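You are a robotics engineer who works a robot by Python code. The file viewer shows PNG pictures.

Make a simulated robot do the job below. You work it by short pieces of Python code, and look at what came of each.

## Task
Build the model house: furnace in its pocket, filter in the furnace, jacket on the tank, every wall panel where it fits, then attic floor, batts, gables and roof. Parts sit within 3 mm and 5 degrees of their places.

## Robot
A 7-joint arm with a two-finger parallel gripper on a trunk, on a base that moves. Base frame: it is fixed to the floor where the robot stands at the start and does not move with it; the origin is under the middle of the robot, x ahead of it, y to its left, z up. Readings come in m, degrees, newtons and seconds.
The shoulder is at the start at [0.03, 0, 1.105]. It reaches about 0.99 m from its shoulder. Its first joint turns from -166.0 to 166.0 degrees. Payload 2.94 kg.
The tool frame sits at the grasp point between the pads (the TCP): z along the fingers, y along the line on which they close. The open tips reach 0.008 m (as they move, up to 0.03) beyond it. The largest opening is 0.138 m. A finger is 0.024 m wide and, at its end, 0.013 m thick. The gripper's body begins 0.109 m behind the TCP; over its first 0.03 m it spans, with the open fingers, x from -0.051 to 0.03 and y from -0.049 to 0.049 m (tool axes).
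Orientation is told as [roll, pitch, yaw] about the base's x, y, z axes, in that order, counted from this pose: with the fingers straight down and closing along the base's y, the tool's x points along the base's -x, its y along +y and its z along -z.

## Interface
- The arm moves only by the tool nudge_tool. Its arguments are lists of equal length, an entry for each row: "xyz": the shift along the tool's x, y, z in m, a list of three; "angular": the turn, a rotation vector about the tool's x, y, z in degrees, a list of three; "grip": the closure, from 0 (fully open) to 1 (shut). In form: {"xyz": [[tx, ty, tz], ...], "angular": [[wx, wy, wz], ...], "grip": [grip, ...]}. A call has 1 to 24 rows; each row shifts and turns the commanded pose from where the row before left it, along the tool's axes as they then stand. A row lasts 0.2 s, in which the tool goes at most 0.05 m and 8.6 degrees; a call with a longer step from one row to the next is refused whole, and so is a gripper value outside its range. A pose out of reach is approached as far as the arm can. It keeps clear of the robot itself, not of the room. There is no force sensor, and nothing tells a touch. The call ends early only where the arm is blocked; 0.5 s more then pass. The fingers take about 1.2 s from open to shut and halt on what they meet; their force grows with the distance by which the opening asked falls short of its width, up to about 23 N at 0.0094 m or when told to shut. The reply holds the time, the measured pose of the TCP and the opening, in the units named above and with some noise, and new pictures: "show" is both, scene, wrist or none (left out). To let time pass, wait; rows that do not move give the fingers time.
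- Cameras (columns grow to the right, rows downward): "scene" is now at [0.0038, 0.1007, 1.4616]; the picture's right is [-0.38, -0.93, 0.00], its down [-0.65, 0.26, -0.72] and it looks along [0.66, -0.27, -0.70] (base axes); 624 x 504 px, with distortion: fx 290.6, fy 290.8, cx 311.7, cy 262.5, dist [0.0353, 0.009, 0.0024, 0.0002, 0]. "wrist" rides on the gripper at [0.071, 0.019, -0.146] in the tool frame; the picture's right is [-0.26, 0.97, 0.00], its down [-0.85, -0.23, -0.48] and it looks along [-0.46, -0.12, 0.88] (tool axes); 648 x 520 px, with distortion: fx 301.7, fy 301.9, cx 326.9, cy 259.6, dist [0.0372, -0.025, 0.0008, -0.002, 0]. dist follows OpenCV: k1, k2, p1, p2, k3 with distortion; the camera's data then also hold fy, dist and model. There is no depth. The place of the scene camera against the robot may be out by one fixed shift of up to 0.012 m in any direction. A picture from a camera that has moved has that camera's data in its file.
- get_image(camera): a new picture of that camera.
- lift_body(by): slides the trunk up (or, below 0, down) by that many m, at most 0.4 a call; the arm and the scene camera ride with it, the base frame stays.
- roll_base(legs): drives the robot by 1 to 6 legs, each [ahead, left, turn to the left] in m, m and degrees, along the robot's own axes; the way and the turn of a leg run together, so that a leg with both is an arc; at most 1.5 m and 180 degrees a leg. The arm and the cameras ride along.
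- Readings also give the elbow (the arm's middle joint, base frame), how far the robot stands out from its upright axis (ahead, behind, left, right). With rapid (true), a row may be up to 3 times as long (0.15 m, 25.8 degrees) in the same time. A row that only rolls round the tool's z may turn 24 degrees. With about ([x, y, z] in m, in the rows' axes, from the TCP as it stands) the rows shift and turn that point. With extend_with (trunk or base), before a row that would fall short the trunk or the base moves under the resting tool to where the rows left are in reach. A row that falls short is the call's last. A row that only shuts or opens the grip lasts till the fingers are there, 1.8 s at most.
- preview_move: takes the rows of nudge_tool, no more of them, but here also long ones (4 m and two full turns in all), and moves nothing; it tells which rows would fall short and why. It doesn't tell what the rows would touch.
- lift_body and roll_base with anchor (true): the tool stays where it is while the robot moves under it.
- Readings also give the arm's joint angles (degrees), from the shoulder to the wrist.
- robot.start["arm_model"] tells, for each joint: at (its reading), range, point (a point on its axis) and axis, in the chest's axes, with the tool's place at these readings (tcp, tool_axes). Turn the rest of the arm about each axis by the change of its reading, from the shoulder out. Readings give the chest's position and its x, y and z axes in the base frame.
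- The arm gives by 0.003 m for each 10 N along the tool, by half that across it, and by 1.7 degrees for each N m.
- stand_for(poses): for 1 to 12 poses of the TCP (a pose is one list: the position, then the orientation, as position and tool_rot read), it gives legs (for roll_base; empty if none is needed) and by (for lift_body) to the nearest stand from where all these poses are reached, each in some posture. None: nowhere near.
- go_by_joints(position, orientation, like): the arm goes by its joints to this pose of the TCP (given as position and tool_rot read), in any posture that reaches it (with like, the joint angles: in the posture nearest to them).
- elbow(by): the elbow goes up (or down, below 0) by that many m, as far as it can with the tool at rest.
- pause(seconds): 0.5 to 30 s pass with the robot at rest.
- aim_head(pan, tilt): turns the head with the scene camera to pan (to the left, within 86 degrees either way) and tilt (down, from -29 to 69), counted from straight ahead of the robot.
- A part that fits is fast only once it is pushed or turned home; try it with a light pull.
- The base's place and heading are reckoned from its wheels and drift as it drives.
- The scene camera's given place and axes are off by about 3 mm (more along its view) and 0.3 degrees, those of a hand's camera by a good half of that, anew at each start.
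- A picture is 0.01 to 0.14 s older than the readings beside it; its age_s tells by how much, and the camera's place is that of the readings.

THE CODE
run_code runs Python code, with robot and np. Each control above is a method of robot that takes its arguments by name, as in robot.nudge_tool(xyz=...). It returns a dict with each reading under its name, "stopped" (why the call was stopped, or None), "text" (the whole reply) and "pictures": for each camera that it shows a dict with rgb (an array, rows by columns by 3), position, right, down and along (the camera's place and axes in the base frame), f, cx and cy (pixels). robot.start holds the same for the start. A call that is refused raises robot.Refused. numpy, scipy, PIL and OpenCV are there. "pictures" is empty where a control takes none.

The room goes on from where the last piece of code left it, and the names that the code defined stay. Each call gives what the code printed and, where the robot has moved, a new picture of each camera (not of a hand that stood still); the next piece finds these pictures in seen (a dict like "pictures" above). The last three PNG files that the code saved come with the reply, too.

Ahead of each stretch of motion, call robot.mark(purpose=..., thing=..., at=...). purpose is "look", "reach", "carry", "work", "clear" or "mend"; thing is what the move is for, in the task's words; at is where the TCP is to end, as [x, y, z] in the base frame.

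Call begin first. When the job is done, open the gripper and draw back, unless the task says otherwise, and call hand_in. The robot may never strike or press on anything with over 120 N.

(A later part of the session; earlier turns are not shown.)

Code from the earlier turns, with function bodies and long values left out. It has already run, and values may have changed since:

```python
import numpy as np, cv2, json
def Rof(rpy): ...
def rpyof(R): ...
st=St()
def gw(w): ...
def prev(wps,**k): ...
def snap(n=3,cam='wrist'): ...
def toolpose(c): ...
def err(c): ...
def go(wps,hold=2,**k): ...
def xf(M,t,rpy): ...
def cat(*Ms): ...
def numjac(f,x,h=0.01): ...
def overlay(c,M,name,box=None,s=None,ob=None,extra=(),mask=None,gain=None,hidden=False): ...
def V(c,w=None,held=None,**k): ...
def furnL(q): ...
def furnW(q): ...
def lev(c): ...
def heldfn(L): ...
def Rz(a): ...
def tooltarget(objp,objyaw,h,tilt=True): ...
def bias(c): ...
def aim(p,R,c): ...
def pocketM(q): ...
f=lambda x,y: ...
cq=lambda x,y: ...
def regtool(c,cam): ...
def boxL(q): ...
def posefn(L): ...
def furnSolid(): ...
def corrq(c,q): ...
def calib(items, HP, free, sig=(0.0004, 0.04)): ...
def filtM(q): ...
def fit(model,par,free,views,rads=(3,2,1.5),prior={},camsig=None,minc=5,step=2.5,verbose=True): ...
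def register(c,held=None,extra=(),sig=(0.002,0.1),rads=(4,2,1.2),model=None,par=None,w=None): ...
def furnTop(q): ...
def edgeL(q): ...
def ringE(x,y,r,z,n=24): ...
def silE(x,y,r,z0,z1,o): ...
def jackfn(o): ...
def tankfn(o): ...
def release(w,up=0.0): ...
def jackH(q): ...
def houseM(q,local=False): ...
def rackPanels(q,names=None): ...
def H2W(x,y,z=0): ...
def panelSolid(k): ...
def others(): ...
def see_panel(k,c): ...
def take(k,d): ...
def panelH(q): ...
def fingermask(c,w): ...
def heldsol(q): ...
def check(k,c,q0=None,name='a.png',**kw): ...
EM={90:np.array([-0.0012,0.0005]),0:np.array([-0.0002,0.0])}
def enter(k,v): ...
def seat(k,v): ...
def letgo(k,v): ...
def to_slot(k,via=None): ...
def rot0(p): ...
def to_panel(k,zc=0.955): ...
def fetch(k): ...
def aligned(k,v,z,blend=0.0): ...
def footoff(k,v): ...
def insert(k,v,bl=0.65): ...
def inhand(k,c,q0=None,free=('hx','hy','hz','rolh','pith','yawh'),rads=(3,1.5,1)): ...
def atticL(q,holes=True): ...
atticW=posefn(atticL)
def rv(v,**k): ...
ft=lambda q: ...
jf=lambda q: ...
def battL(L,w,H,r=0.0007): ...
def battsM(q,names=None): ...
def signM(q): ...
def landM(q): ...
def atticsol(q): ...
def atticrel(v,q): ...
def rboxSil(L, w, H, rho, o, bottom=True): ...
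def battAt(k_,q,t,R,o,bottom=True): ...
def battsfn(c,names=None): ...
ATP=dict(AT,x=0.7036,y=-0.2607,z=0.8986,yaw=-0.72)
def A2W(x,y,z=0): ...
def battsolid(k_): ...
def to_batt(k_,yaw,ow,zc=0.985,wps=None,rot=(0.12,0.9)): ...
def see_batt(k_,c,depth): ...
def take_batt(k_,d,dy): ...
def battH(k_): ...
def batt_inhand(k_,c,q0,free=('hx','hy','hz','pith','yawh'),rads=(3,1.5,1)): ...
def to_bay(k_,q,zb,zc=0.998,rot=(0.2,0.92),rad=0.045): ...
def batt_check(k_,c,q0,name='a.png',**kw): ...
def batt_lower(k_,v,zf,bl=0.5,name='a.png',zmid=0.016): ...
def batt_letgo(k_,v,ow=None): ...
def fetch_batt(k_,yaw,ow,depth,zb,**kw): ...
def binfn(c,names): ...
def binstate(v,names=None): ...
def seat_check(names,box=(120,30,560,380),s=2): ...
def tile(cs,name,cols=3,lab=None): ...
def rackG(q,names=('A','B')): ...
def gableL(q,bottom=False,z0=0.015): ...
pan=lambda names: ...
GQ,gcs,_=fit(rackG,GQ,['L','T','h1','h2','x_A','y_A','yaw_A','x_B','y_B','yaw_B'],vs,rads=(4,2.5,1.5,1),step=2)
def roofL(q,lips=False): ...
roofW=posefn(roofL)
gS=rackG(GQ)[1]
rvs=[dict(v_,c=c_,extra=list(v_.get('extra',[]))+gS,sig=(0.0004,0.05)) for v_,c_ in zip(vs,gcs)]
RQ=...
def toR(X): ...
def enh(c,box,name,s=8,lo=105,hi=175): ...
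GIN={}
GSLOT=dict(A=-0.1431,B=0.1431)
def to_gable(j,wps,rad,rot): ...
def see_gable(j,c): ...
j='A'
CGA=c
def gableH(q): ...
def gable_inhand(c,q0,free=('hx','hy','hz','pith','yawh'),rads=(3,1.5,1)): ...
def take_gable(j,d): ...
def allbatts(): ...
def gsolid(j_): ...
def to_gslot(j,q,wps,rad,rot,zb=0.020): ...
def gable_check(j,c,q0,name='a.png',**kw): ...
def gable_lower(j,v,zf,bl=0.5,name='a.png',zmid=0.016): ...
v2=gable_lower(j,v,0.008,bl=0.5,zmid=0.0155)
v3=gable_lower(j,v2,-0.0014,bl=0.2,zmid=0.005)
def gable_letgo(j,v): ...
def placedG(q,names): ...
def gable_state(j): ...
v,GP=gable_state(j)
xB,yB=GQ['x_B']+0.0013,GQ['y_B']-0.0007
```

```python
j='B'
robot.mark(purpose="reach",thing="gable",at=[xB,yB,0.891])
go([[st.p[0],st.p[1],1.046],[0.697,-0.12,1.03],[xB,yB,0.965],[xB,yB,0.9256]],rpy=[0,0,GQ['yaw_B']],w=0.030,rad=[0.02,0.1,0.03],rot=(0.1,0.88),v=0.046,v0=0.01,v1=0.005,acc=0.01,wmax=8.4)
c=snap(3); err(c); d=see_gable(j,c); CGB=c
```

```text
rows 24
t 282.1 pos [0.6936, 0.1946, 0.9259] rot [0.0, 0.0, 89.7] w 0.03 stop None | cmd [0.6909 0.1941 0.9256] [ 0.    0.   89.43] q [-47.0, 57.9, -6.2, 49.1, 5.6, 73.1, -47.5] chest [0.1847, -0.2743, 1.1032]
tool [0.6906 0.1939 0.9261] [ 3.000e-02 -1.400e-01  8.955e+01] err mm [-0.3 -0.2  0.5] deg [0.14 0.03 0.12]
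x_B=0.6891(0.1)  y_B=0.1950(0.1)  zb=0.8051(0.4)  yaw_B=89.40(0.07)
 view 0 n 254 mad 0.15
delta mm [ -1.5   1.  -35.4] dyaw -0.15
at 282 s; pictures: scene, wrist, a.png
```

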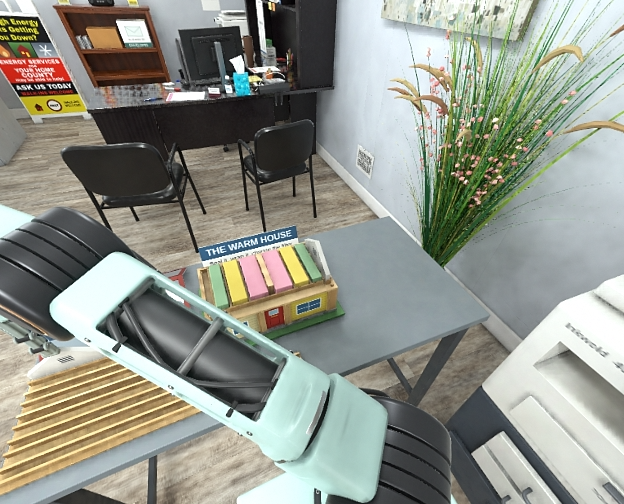

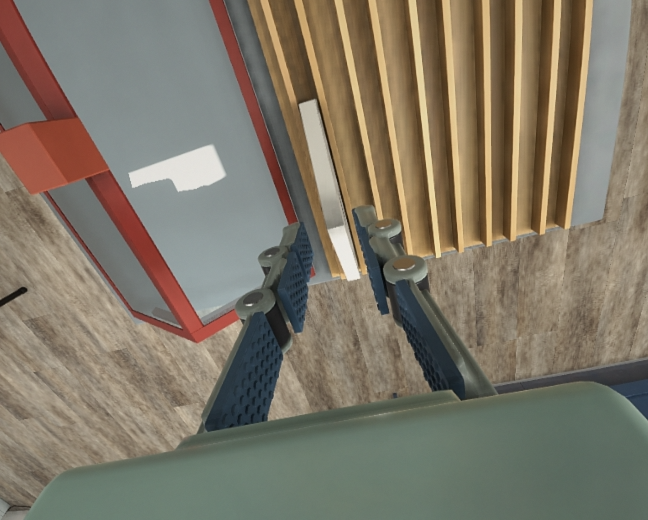

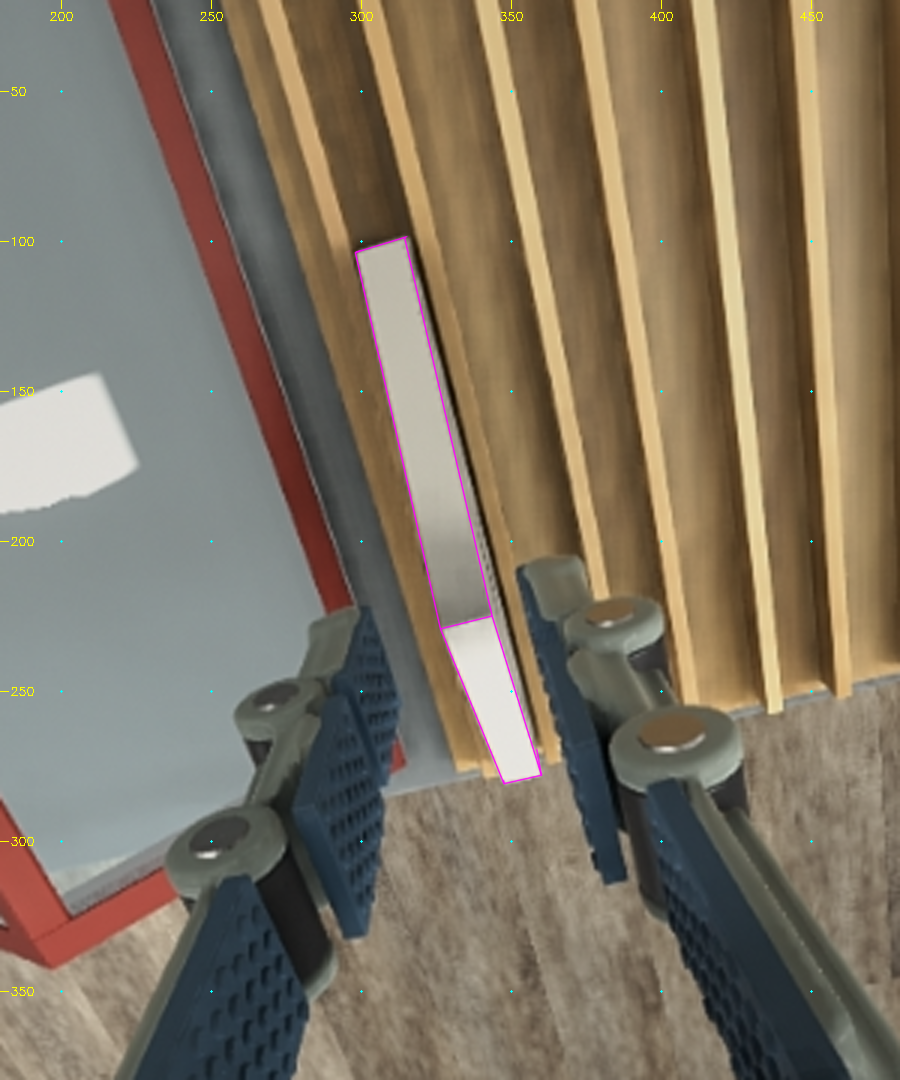

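```python
d[:2]*=0.8
cg,q=take_gable(j,d)
tg=A2W(0,GSLOT[j],0.02+GQ['h2']); p_,R_=tooltarget(tg,ATP['yaw'],dict(q,yawh=-0.05),False)
prev([[st.p[0],st.p[1],0.965],[0.697,0.04,1.034],[p_[0],p_[1],1.034],p_],R=R_,rad=[0.04,0.05,0.02],rot=(0.16,0.9),v=0.042,v0=0.008,v1=0.004,acc=0.01,wmax=8.3)
```

```text
rows 6
t 283.4 pos [0.6896, 0.1958, 0.8913] rot [0.0, 0.0, 89.7] w 0.03 stop None | cmd [0.6897 0.1949 0.8902] [ 0.    0.   89.43] q [-47.1, 59.8, -5.8, 51.2, 5.5, 69.1, -47.4] chest [0.1847, -0.2743, 1.1032]
t 284.2 pos [0.6895, 0.1958, 0.8911] rot [0.0, 0.0, 89.7] w 0.0119 stop None | cmd [0.6897 0.1949 0.8902] [ 0.    0.   89.43] q [-47.1, 59.8, -5.8, 51.2, 5.5, 69.1, -47.4] chest [0.1847, -0.2742, 1.1032]
tool [0.6902 0.1964 0.89  ] [-1.000e-02 -8.000e-02  8.957e+01] err mm [ 0.5  1.5 -0.2] deg [ 0.08 -0.01  0.13]
hx=-0.0006(0.2)  hy=-0.0004(0.1)  hz=-0.0052(0.5)  pith=0.07(0.22)  yawh=-0.12(0.09)
 view 0 n 197 mad 0.12
rows 23
every row is in reach
at 284 s; pictures: scene, wrist, a.png
```

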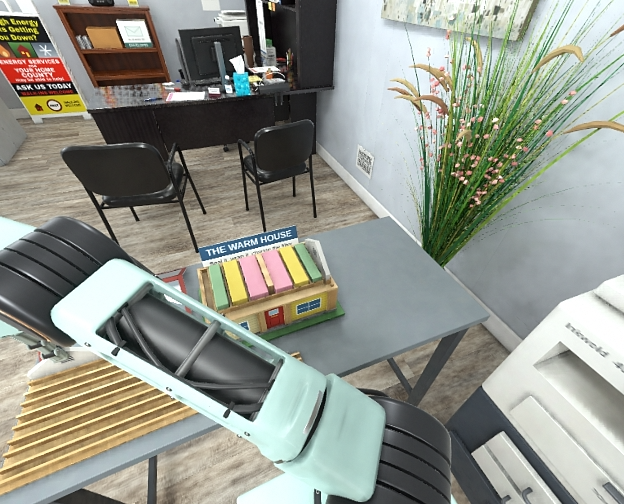

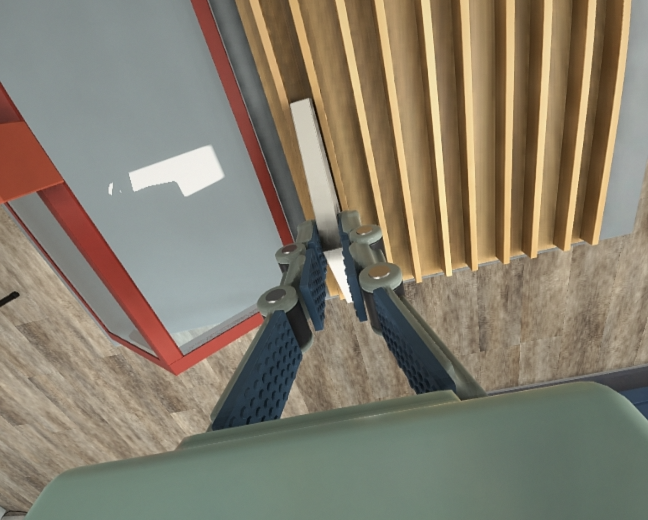

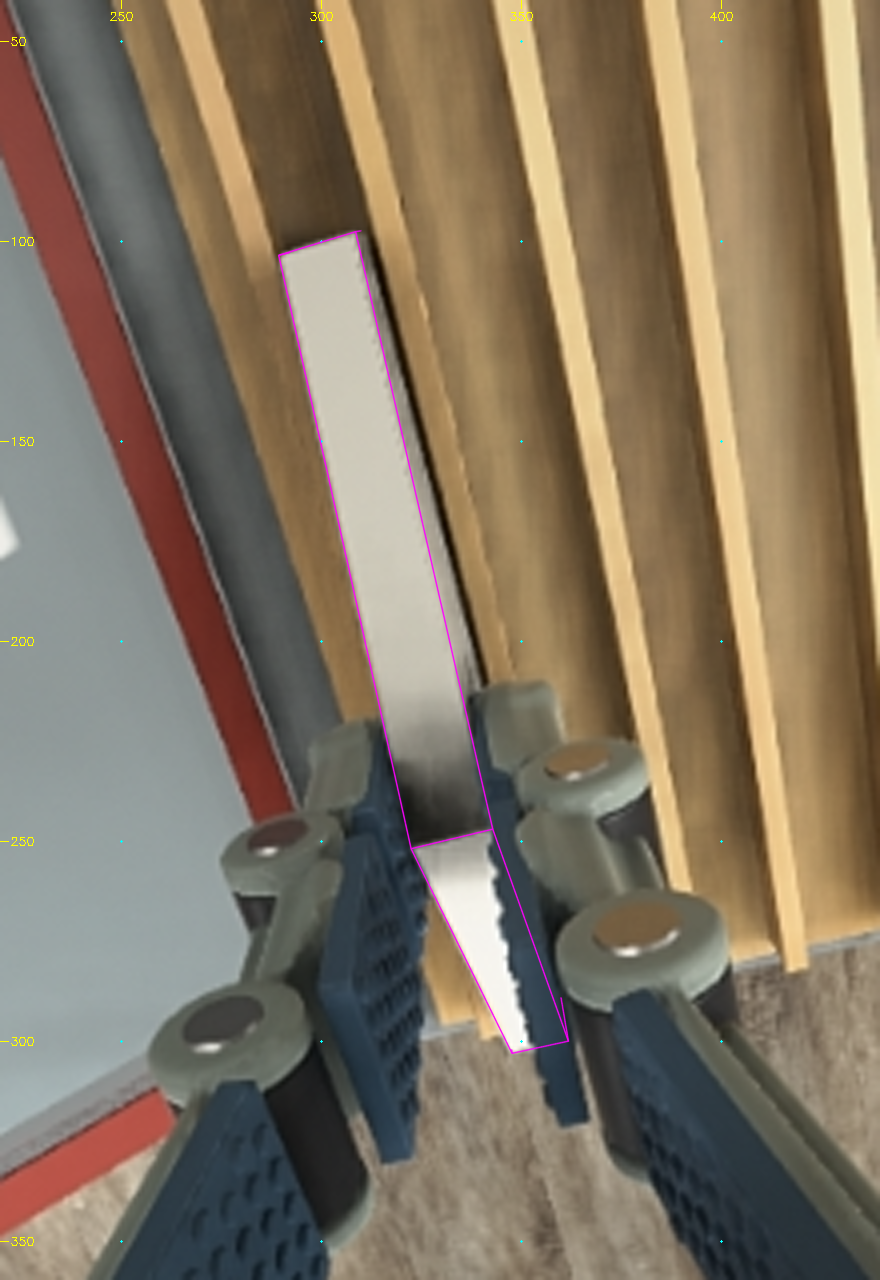

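```python
c=to_gslot(j,dict(q,yawh=-0.03,hy=-0.0001),[[st.p[0],st.p[1],0.965],[0.697,0.04,1.034]],[0.04,0.05],(0.16,0.9)); v=gable_check(j,c,q)
```

```text
rows 26
t 289.7 pos [0.7057, -0.1185, 1.0079] rot [-0.3, 0.1, -0.4] w 0.0119 stop None | cmd [ 0.7054 -0.1184  1.008 ] [ 0.    0.   -0.69] q [-40.0, 29.1, -30.6, 91.6, 15.8, 63.8, 6.0] chest [0.1852, -0.2735, 1.1055]
hx=-0.0006(0.2)  hy=-0.0004(0.1)  hz=-0.0057(0.8)  pith=0.07(0.24)  yawh=0.02(0.10)
 view 0 n 189 mad 0.21
 view 0 n 754 mad 0.14 [ 1.4  1.3 -0.1] [-0.05  0.02 -0.04]
 tool [ 0.7064 -0.1179  1.0077] [-0.25  0.2  -0.5 ] vs cmd mm [ 1.   0.6 -0.3] [-0.25  0.2   0.19]
 gable foot ends (x,y,z over floor) mm [[0.0, -1.3, 18.6], [0.0, -0.7, 17.9]] dyaw 0.23 apex [ 0.4 -0.6 98.9]
at 290 s; pictures: scene, wrist, a.png
```

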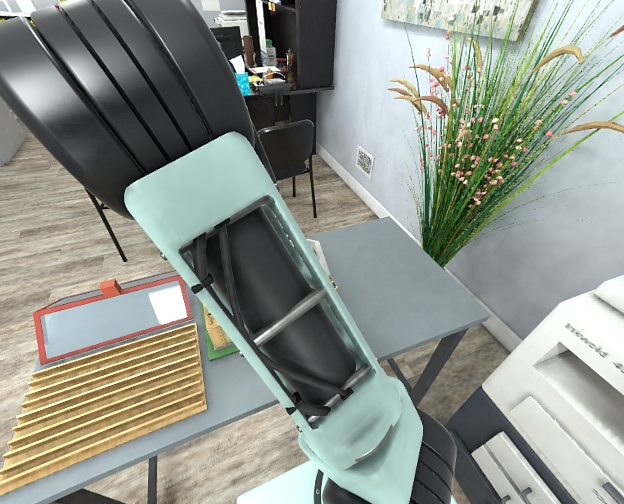

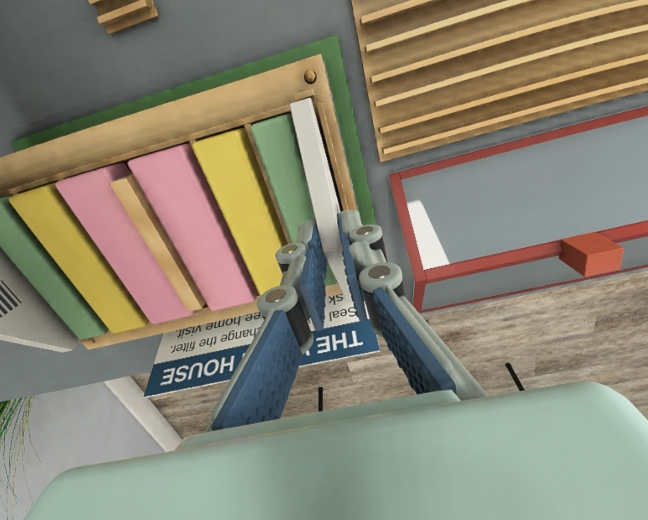

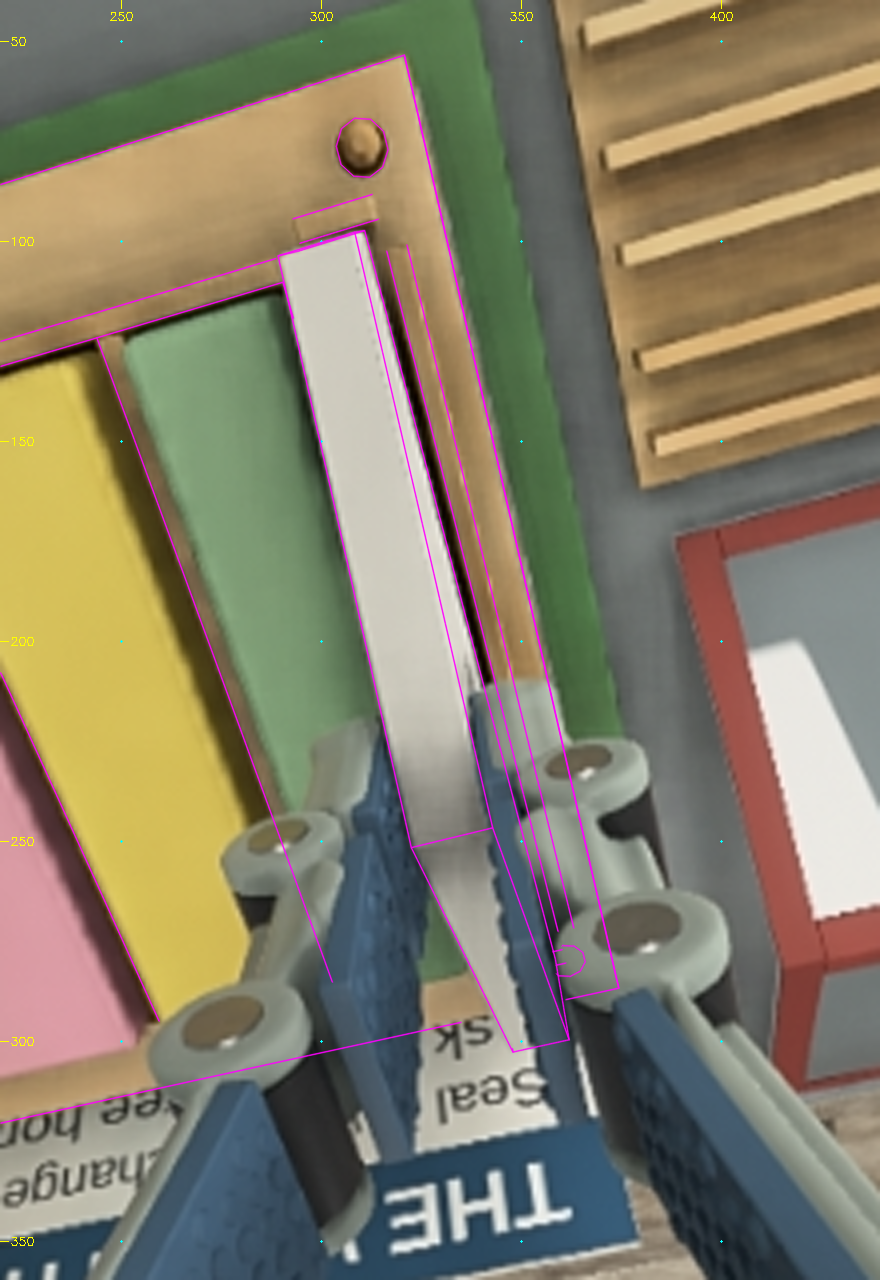

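```python
v2=gable_lower(j,v,0.008,bl=0.5,zmid=0.0152)
```

```text
t 291.3 pos [0.7059, -0.1175, 0.9987] rot [-0.3, 0.1, -0.4] w 0.0119 stop None | cmd [ 0.7056 -0.1176  0.9977] [ 0.    0.   -0.69] q [-39.9, 29.7, -30.3, 92.2, 16.2, 62.6, 5.9] chest [0.1851, -0.2736, 1.1055]
hx=-0.0006(0.2)  hy=-0.0003(0.1)  hz=-0.0053(0.8)  pith=0.09(0.24)  yawh=-0.03(0.10)
 view 0 n 188 mad 0.12
 view 0 n 786 mad 0.14 [0.3 0.2 0.3] [-0.04  0.08 -0.08]
 tool [ 0.7061 -0.1168  0.9985] [-0.21  0.11 -0.49] vs cmd mm [0.6 0.9 0.7] [-0.21  0.11  0.2 ]
 gable foot ends (x,y,z over floor) mm [[-0.1, -0.0, 9.7], [-0.1, 0.5, 9.1]] dyaw 0.20 apex [ 0.1  0.5 90. ]
at 291 s; pictures: scene, wrist, a.png
```

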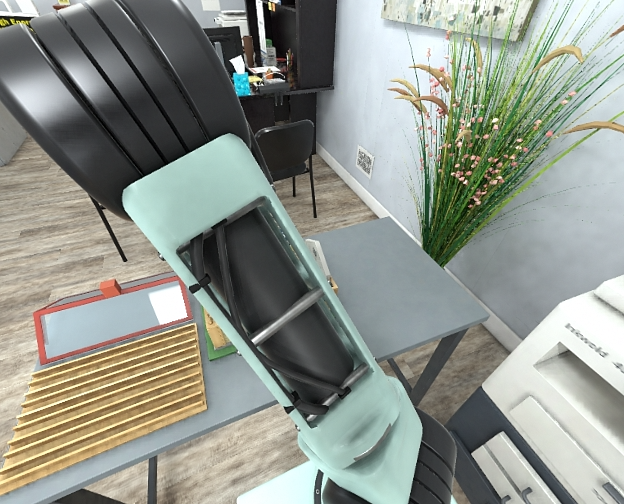

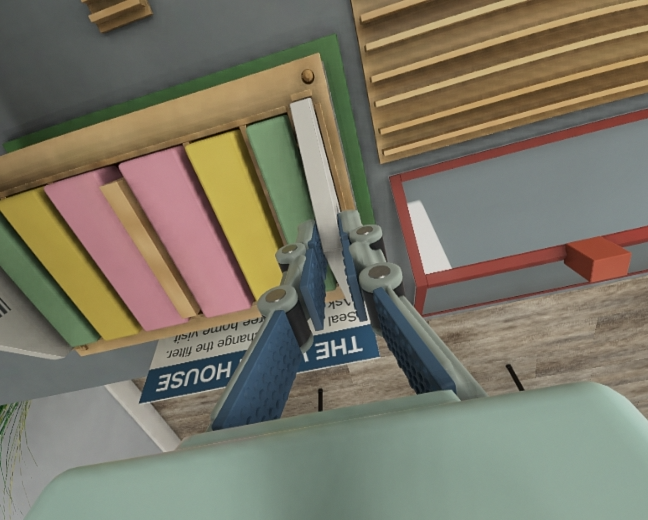

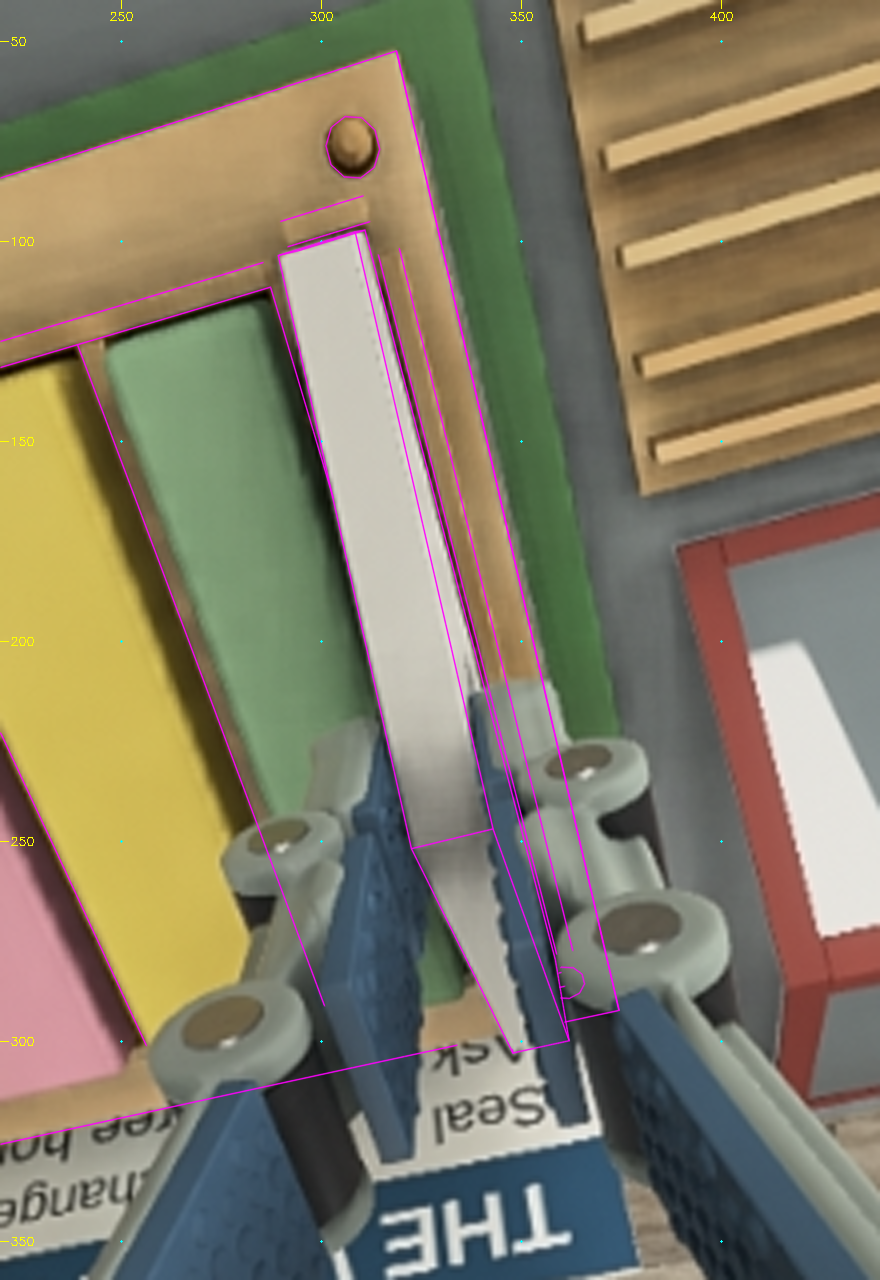

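```python
v3=gable_lower(j,v2,-0.0014,bl=0.2,zmid=0.0065)
```

```text
t 292.6 pos [0.705, -0.1181, 0.9889] rot [-0.3, 0.0, -0.4] w 0.0119 stop None | cmd [ 0.7057 -0.1179  0.9869] [ 0.    0.   -0.69] q [-39.7, 30.3, -29.9, 93.1, 16.5, 61.0, 5.6] chest [0.185, -0.2736, 1.1056]
hx=-0.0005(0.2)  hy=-0.0002(0.1)  hz=-0.0043(0.7)  pith=0.13(0.24)  yawh=0.00(0.10)
 view 0 n 184 mad 0.09
 view 0 n 780 mad 0.15 [ 0.9  1.2 -1.5] [-0.04  0.04 -0.03]
 tool [ 0.7059 -0.1171  0.9884] [-0.19  0.04 -0.51] vs cmd mm [0.2 0.7 1.4] [-0.19  0.04  0.18]
 gable foot ends (x,y,z over floor) mm [[-0.2, -0.2, 0.5], [-0.2, 0.3, 0.1]] dyaw 0.21 apex [ 0.   0.3 80.9]
at 293 s; pictures: scene, wrist, a.png
```

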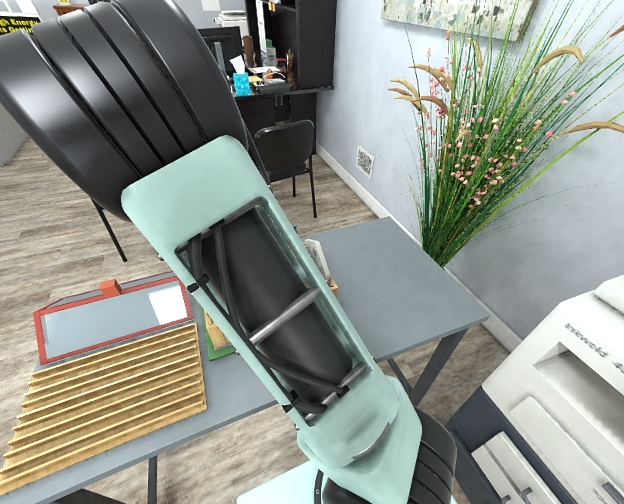

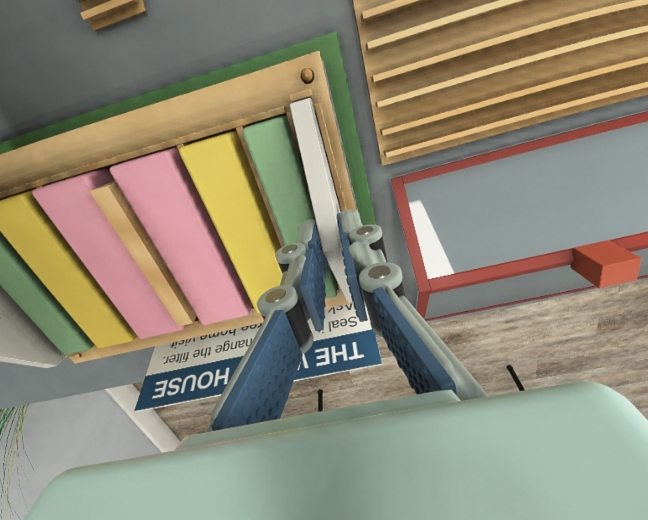

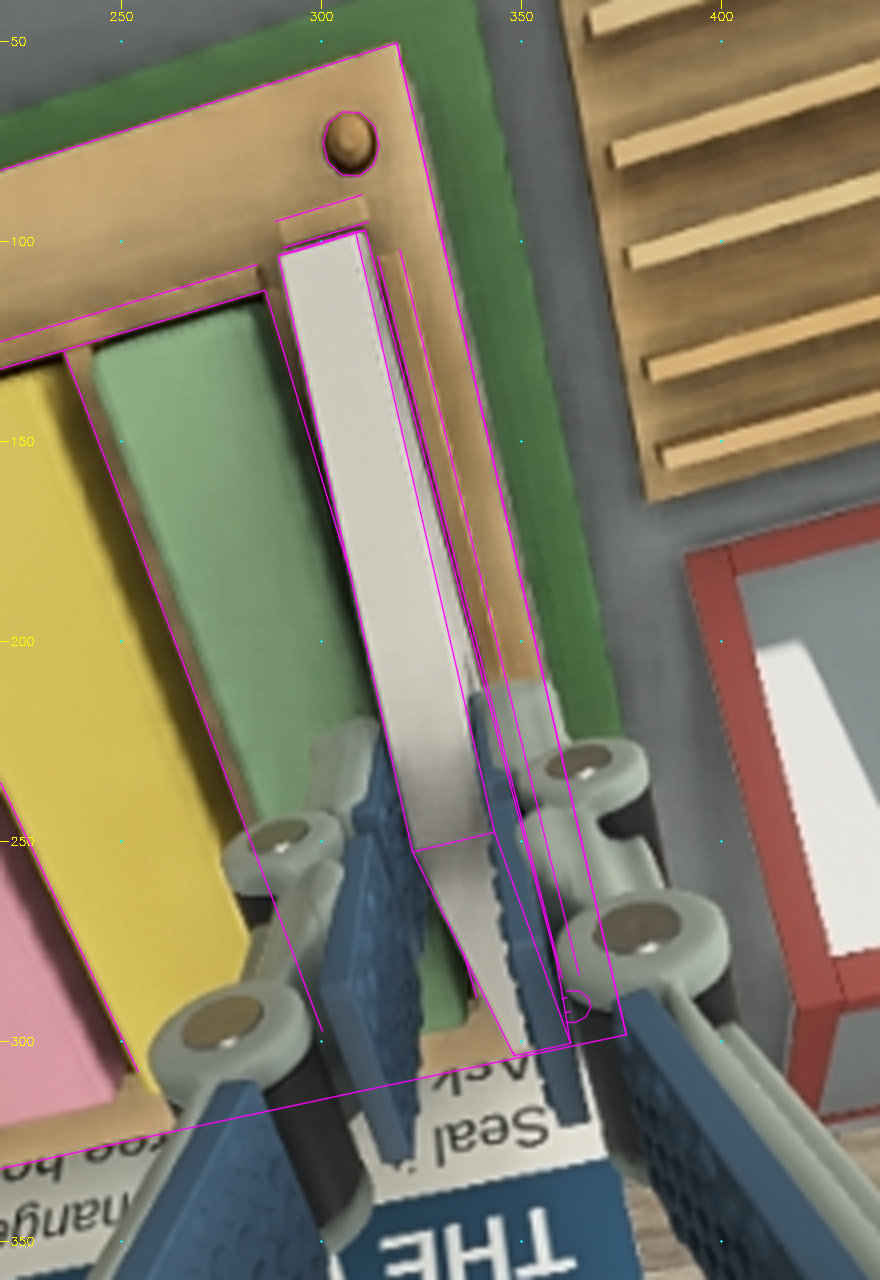

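```python
gable_letgo(j,v3); v,GP=gable_state(j); VB=v
RR=Rof([0,-14,RQ['yaw']]); print(RR[:,2])
PG=np.array([RQ['x'],RQ['y'],0])+Rz(RQ['yaw'])@[-0.004,0,0.9106]
PH=PG+[-0.006,0,0.035]; PH[:2]-=EM[0]
kw=dict(R=RR,w=0.056,rad=[0.02,0.04],rot=(0.2,0.85),gr=(0.22,0.8),v=0.04,v0=0.01,v1=0.005,acc=0.01)
wps=[[st.p[0],st.p[1],1.046],[PH[0]-0.015,PH[1],0.99],PH]
prev(wps,**kw)
prev(wps+[PG,PG+[0,0,0.045],A2W(-0.004,0.356,0.159),A2W(-0.004,0,0.159)],R=RR,rad=0.01,rot=(0.05,0.25),v=0.05,v0=0.05,v1=0.05)
```

```text
t 293.2 pos [0.7039, -0.1175, 0.987] rot [-0.3, 0.0, -0.4] w 0.03 stop None | cmd [ 0.7057 -0.1179  0.9869] [ 0.    0.   -0.69] q [-39.7, 30.3, -29.9, 93.3, 16.5, 60.9, 5.5] chest [0.1851, -0.2736, 1.1055]
 view 0 n 962 mad 0.17 [1.6 1.  0. ] [-0.    0.07 -0.04]
 tool [ 0.7058 -0.1171  0.9871] [-0.22  0.   -0.52] vs cmd mm [0.1 0.8 0.2] [-0.22  0.    0.17]
x_B=-0.0001(0.1)  y_B=-0.0001(0.2)  z_B=0.0000(0.4)  rol_B=-0.02(0.16)  yaw_B=0.19(0.07)
 view 0 n 305 mad 0.16
[ 0.24190909 -0.0024894  -0.97029573]
rows 12
every row is in reach
rows 19
every row is in reach
at 293 s; pictures: scene, wrist, a.png
```

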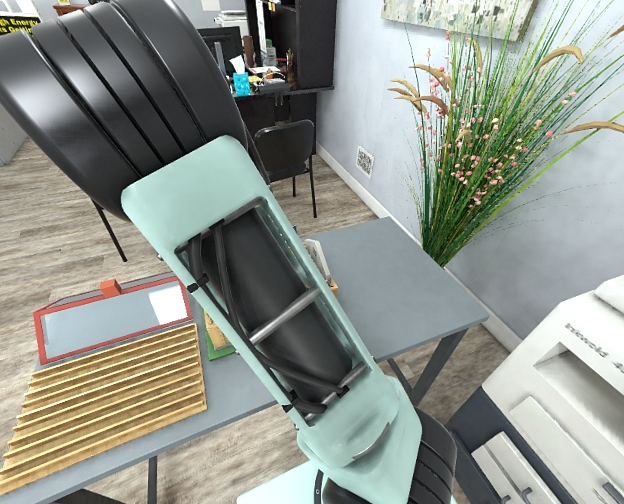

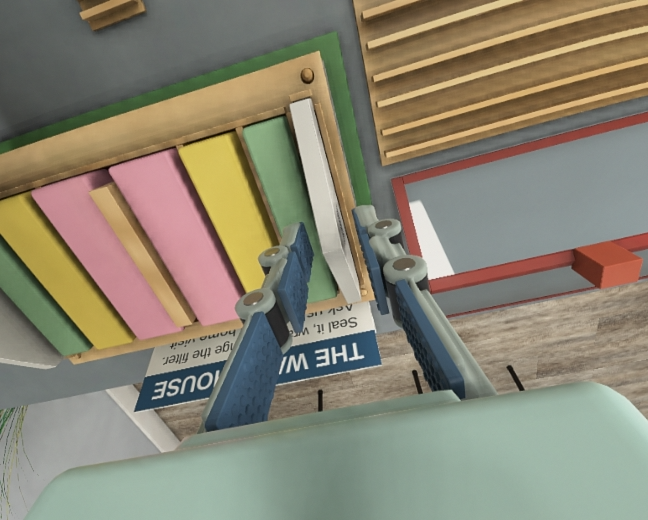

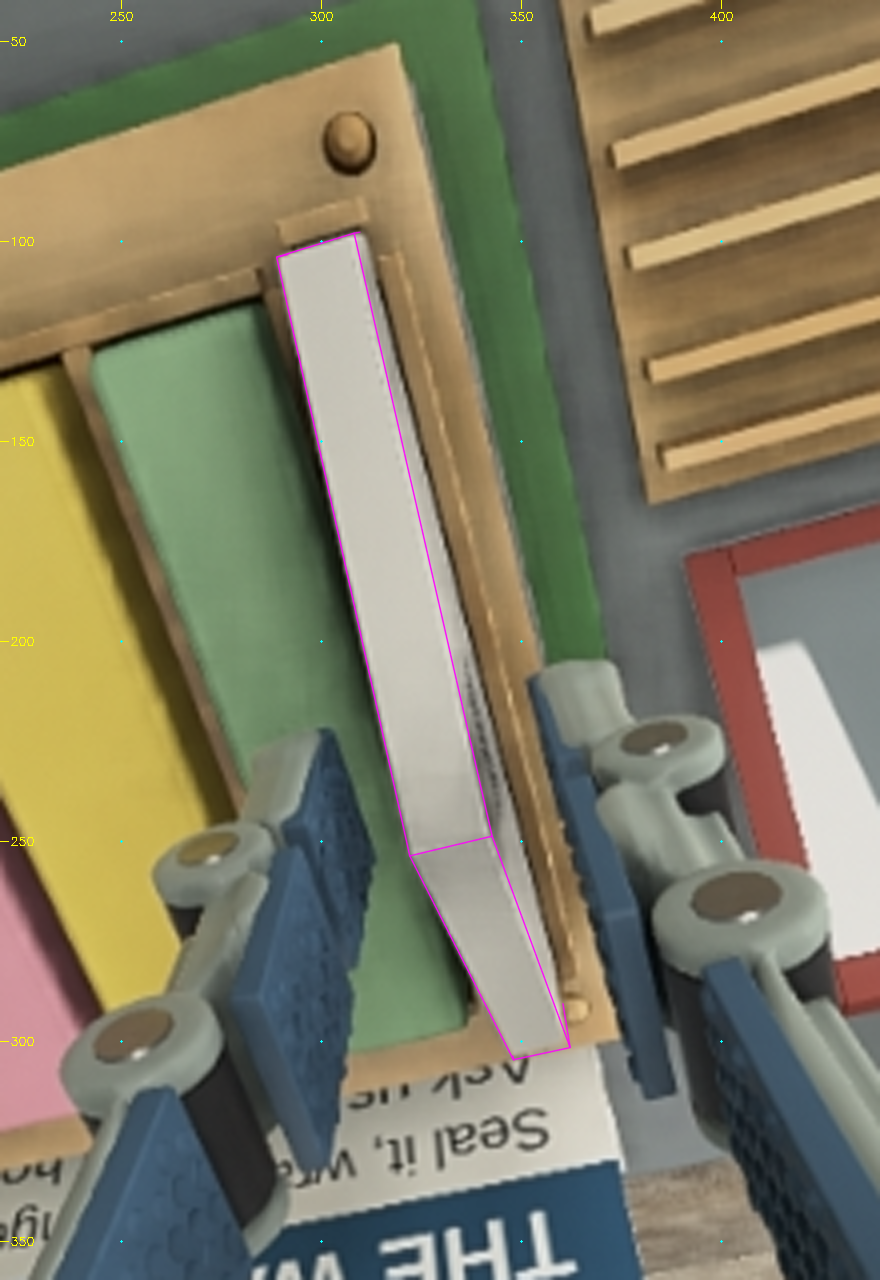

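```python
robot.mark(purpose="reach",thing="roof",at=PG.tolist())
go(wps,hold=3,**kw)
c=snap(4); err(c); CRH=c
v=V(c)
q,_,_=fit(roofW,RQ,['x','y','z','yaw'],[v],rads=(5,2.5,1.2),step=3,prior=dict(z=0.001))
pT,RT=toolpose(c); pg=np.array([q['x'],q['y'],q['z']-RQ['z']])+Rz(q['yaw'])@[-0.004,0,0.9106]
d=pg-pT; print('delta',(d*1000).round(1),'dyaw',q['yaw']-rpyof(RT)[2])
overlay(v['c'],roofW(q),'a.png',(0,0,648,420),2.2)
```

```text
rows 15
t 296.3 pos [0.8207, 0.1071, 0.9458] rot [0.0, -14.0, -0.9] w 0.0559 stop None | cmd [0.8201 0.1059 0.9456] [ -0.   -14.    -0.59] q [-46.6, 57.8, -27.1, 51.6, 16.8, 62.5, 28.2] chest [0.1851, -0.2734, 1.1052]
tool [0.8207 0.106  0.9455] [  0.14 -13.96  -0.93] err mm [ 0.7  0.1 -0.1] deg [ 0.13  0.04 -0.31]
x=0.8313(0.0)  y=0.1077(0.0)  z=0.7970(0.1)  yaw=-0.72(0.02)
 view 0 n 1009 mad 0.30
delta [  6.6   1.8 -36.9] dyaw 0.20722876986851546
at 296 s; pictures: scene, wrist, a.png
```

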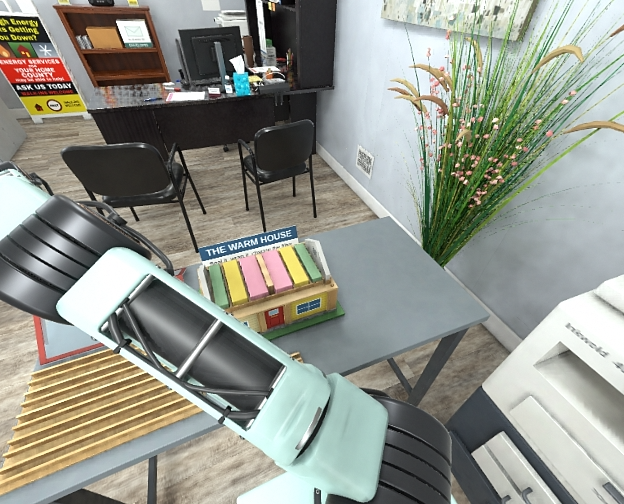

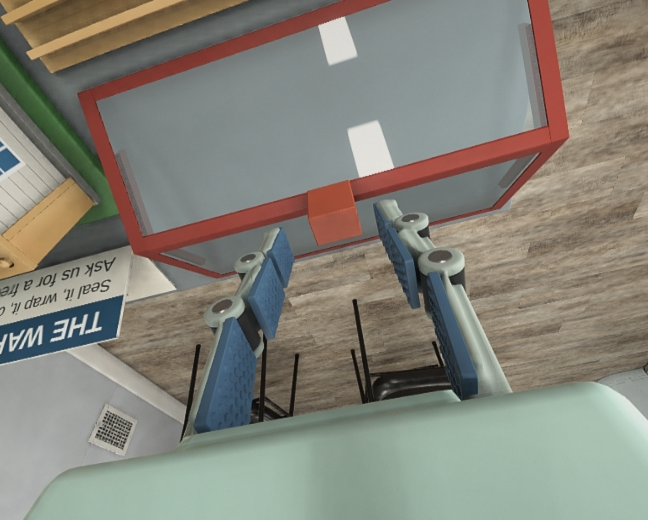

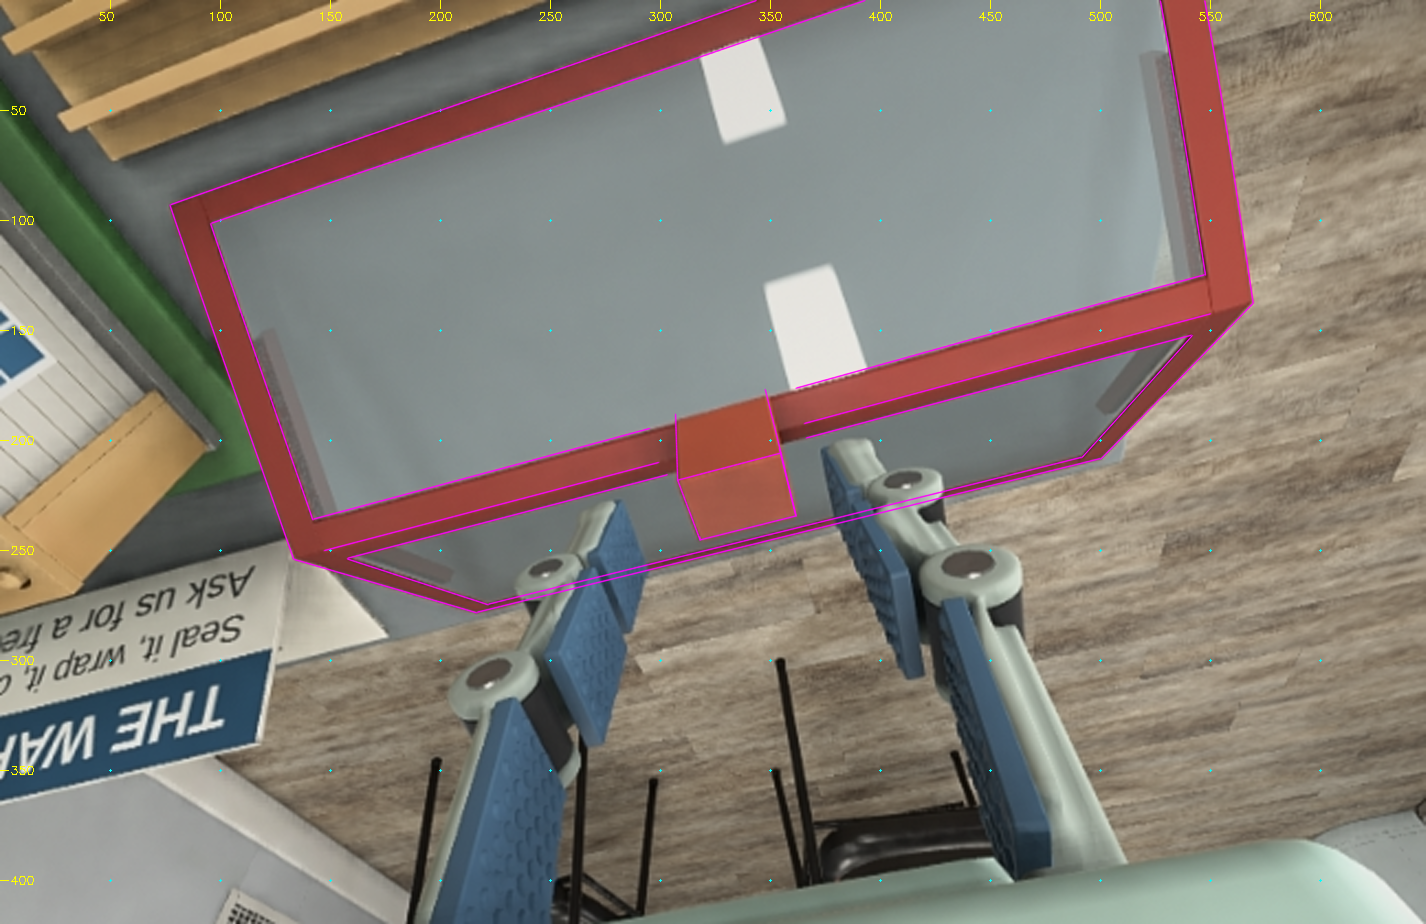

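```python
vs2=[dict(v_,sig=(0.0005,0.05)) for v_ in rvs]
vs2+=[dict(V(CRH),sig=(0.001,0.1)),dict(V(CGA,extra=gS),sig=(0.001,0.1)),dict(V(CGB,extra=gS),sig=(0.001,0.1)),dict(c=VB['c'],mask=VB['mask'],sig=(0.0004,0.05))]
RQ2,rcs2,_=fit(roofW,RQ,['x','y','yaw','s100','zr','yo','yi','xe','x1','xr','cx','cy','ch','ds'],vs2,rads=(4,2,1.2,1),step=3,minc=6)
cH=rcs2[10]
enh(cH,(500,10,570,200),'a.png',7,70,180)
enh(cH,(100,135,220,285),'b.png',8,70,180)
overlay(cH,roofW(RQ2),'c.png',(270,150,420,280),8)
```

```text
x=0.8310(0.4)  y=0.1072(0.3)  yaw=-0.61(0.02)  s100=0.0672(0.1)  zr=0.0758(0.4)  yo=0.1648(0.2)  yi=0.1525(0.2)  xe=0.1037(0.2)  x1=0.0957(0.1)  xr=0.0096(0.0)  cx=0.0119(0.1)  cy=0.0156(0.0)  ch=0.1084(0.3)  ds=-0.0006(0.1)
 view 0 n 546 mad 0.14 [-0.   0.2 -0.1] [ 0.    0.02 -0.  ]
 view 1 n 517 mad 0.13 [-0.1  0.1 -0.1] [ 0.    0.   -0.01]
 view 2 n 374 mad 0.18 [ 0.1  0.1 -0.3] [ 0.    0.01 -0.02]
 view 3 n 435 mad 0.11 [-0.3 -0.2  0.2] [ 0.01 -0.04 -0.  ]
 view 4 n 470 mad 0.11 [-0.2 -0.1  0.1] [-0.   -0.02  0.01]
 view 5 n 552 mad 0.20 [ 0.6  0.1 -0.2] [-0.02  0.08  0.01]
 view 6 n 526 mad 0.14 [-0.1 -0.  -0.2] [ 0.01 -0.03 -0.01]
 view 7 n 281 mad 0.13 [ 0.5  0.5 -0.7] [-0.02  0.02  0.05]
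 view 8 n 501 mad 0.15 [-0.1  0.1  0.1] [ 0.01  0.02 -0.  ]
 view 9 n 424 mad 0.21 [ 0.3  0.2 -0.1] [ 0.01  0.04 -0.01]
 view 10 n 1005 mad 0.20 [-0.5 -1.4  1.2] [ 0.12 -0.04  0.1 ]
 view 11 n 568 mad 0.14 [-0.9 -0.5  0.1] [ 0.03  0.19 -0.06]
 view 12 n 584 mad 0.10 [ 0.8 -0.8  0.5] [0.01 0.13 0.06]
 view 13 n 479 mad 0.10 [-0.3 -0.2  0.5] [ 0.02 -0.02 -0.  ]
at 296 s; pictures: a.png, b.png, c.png
```

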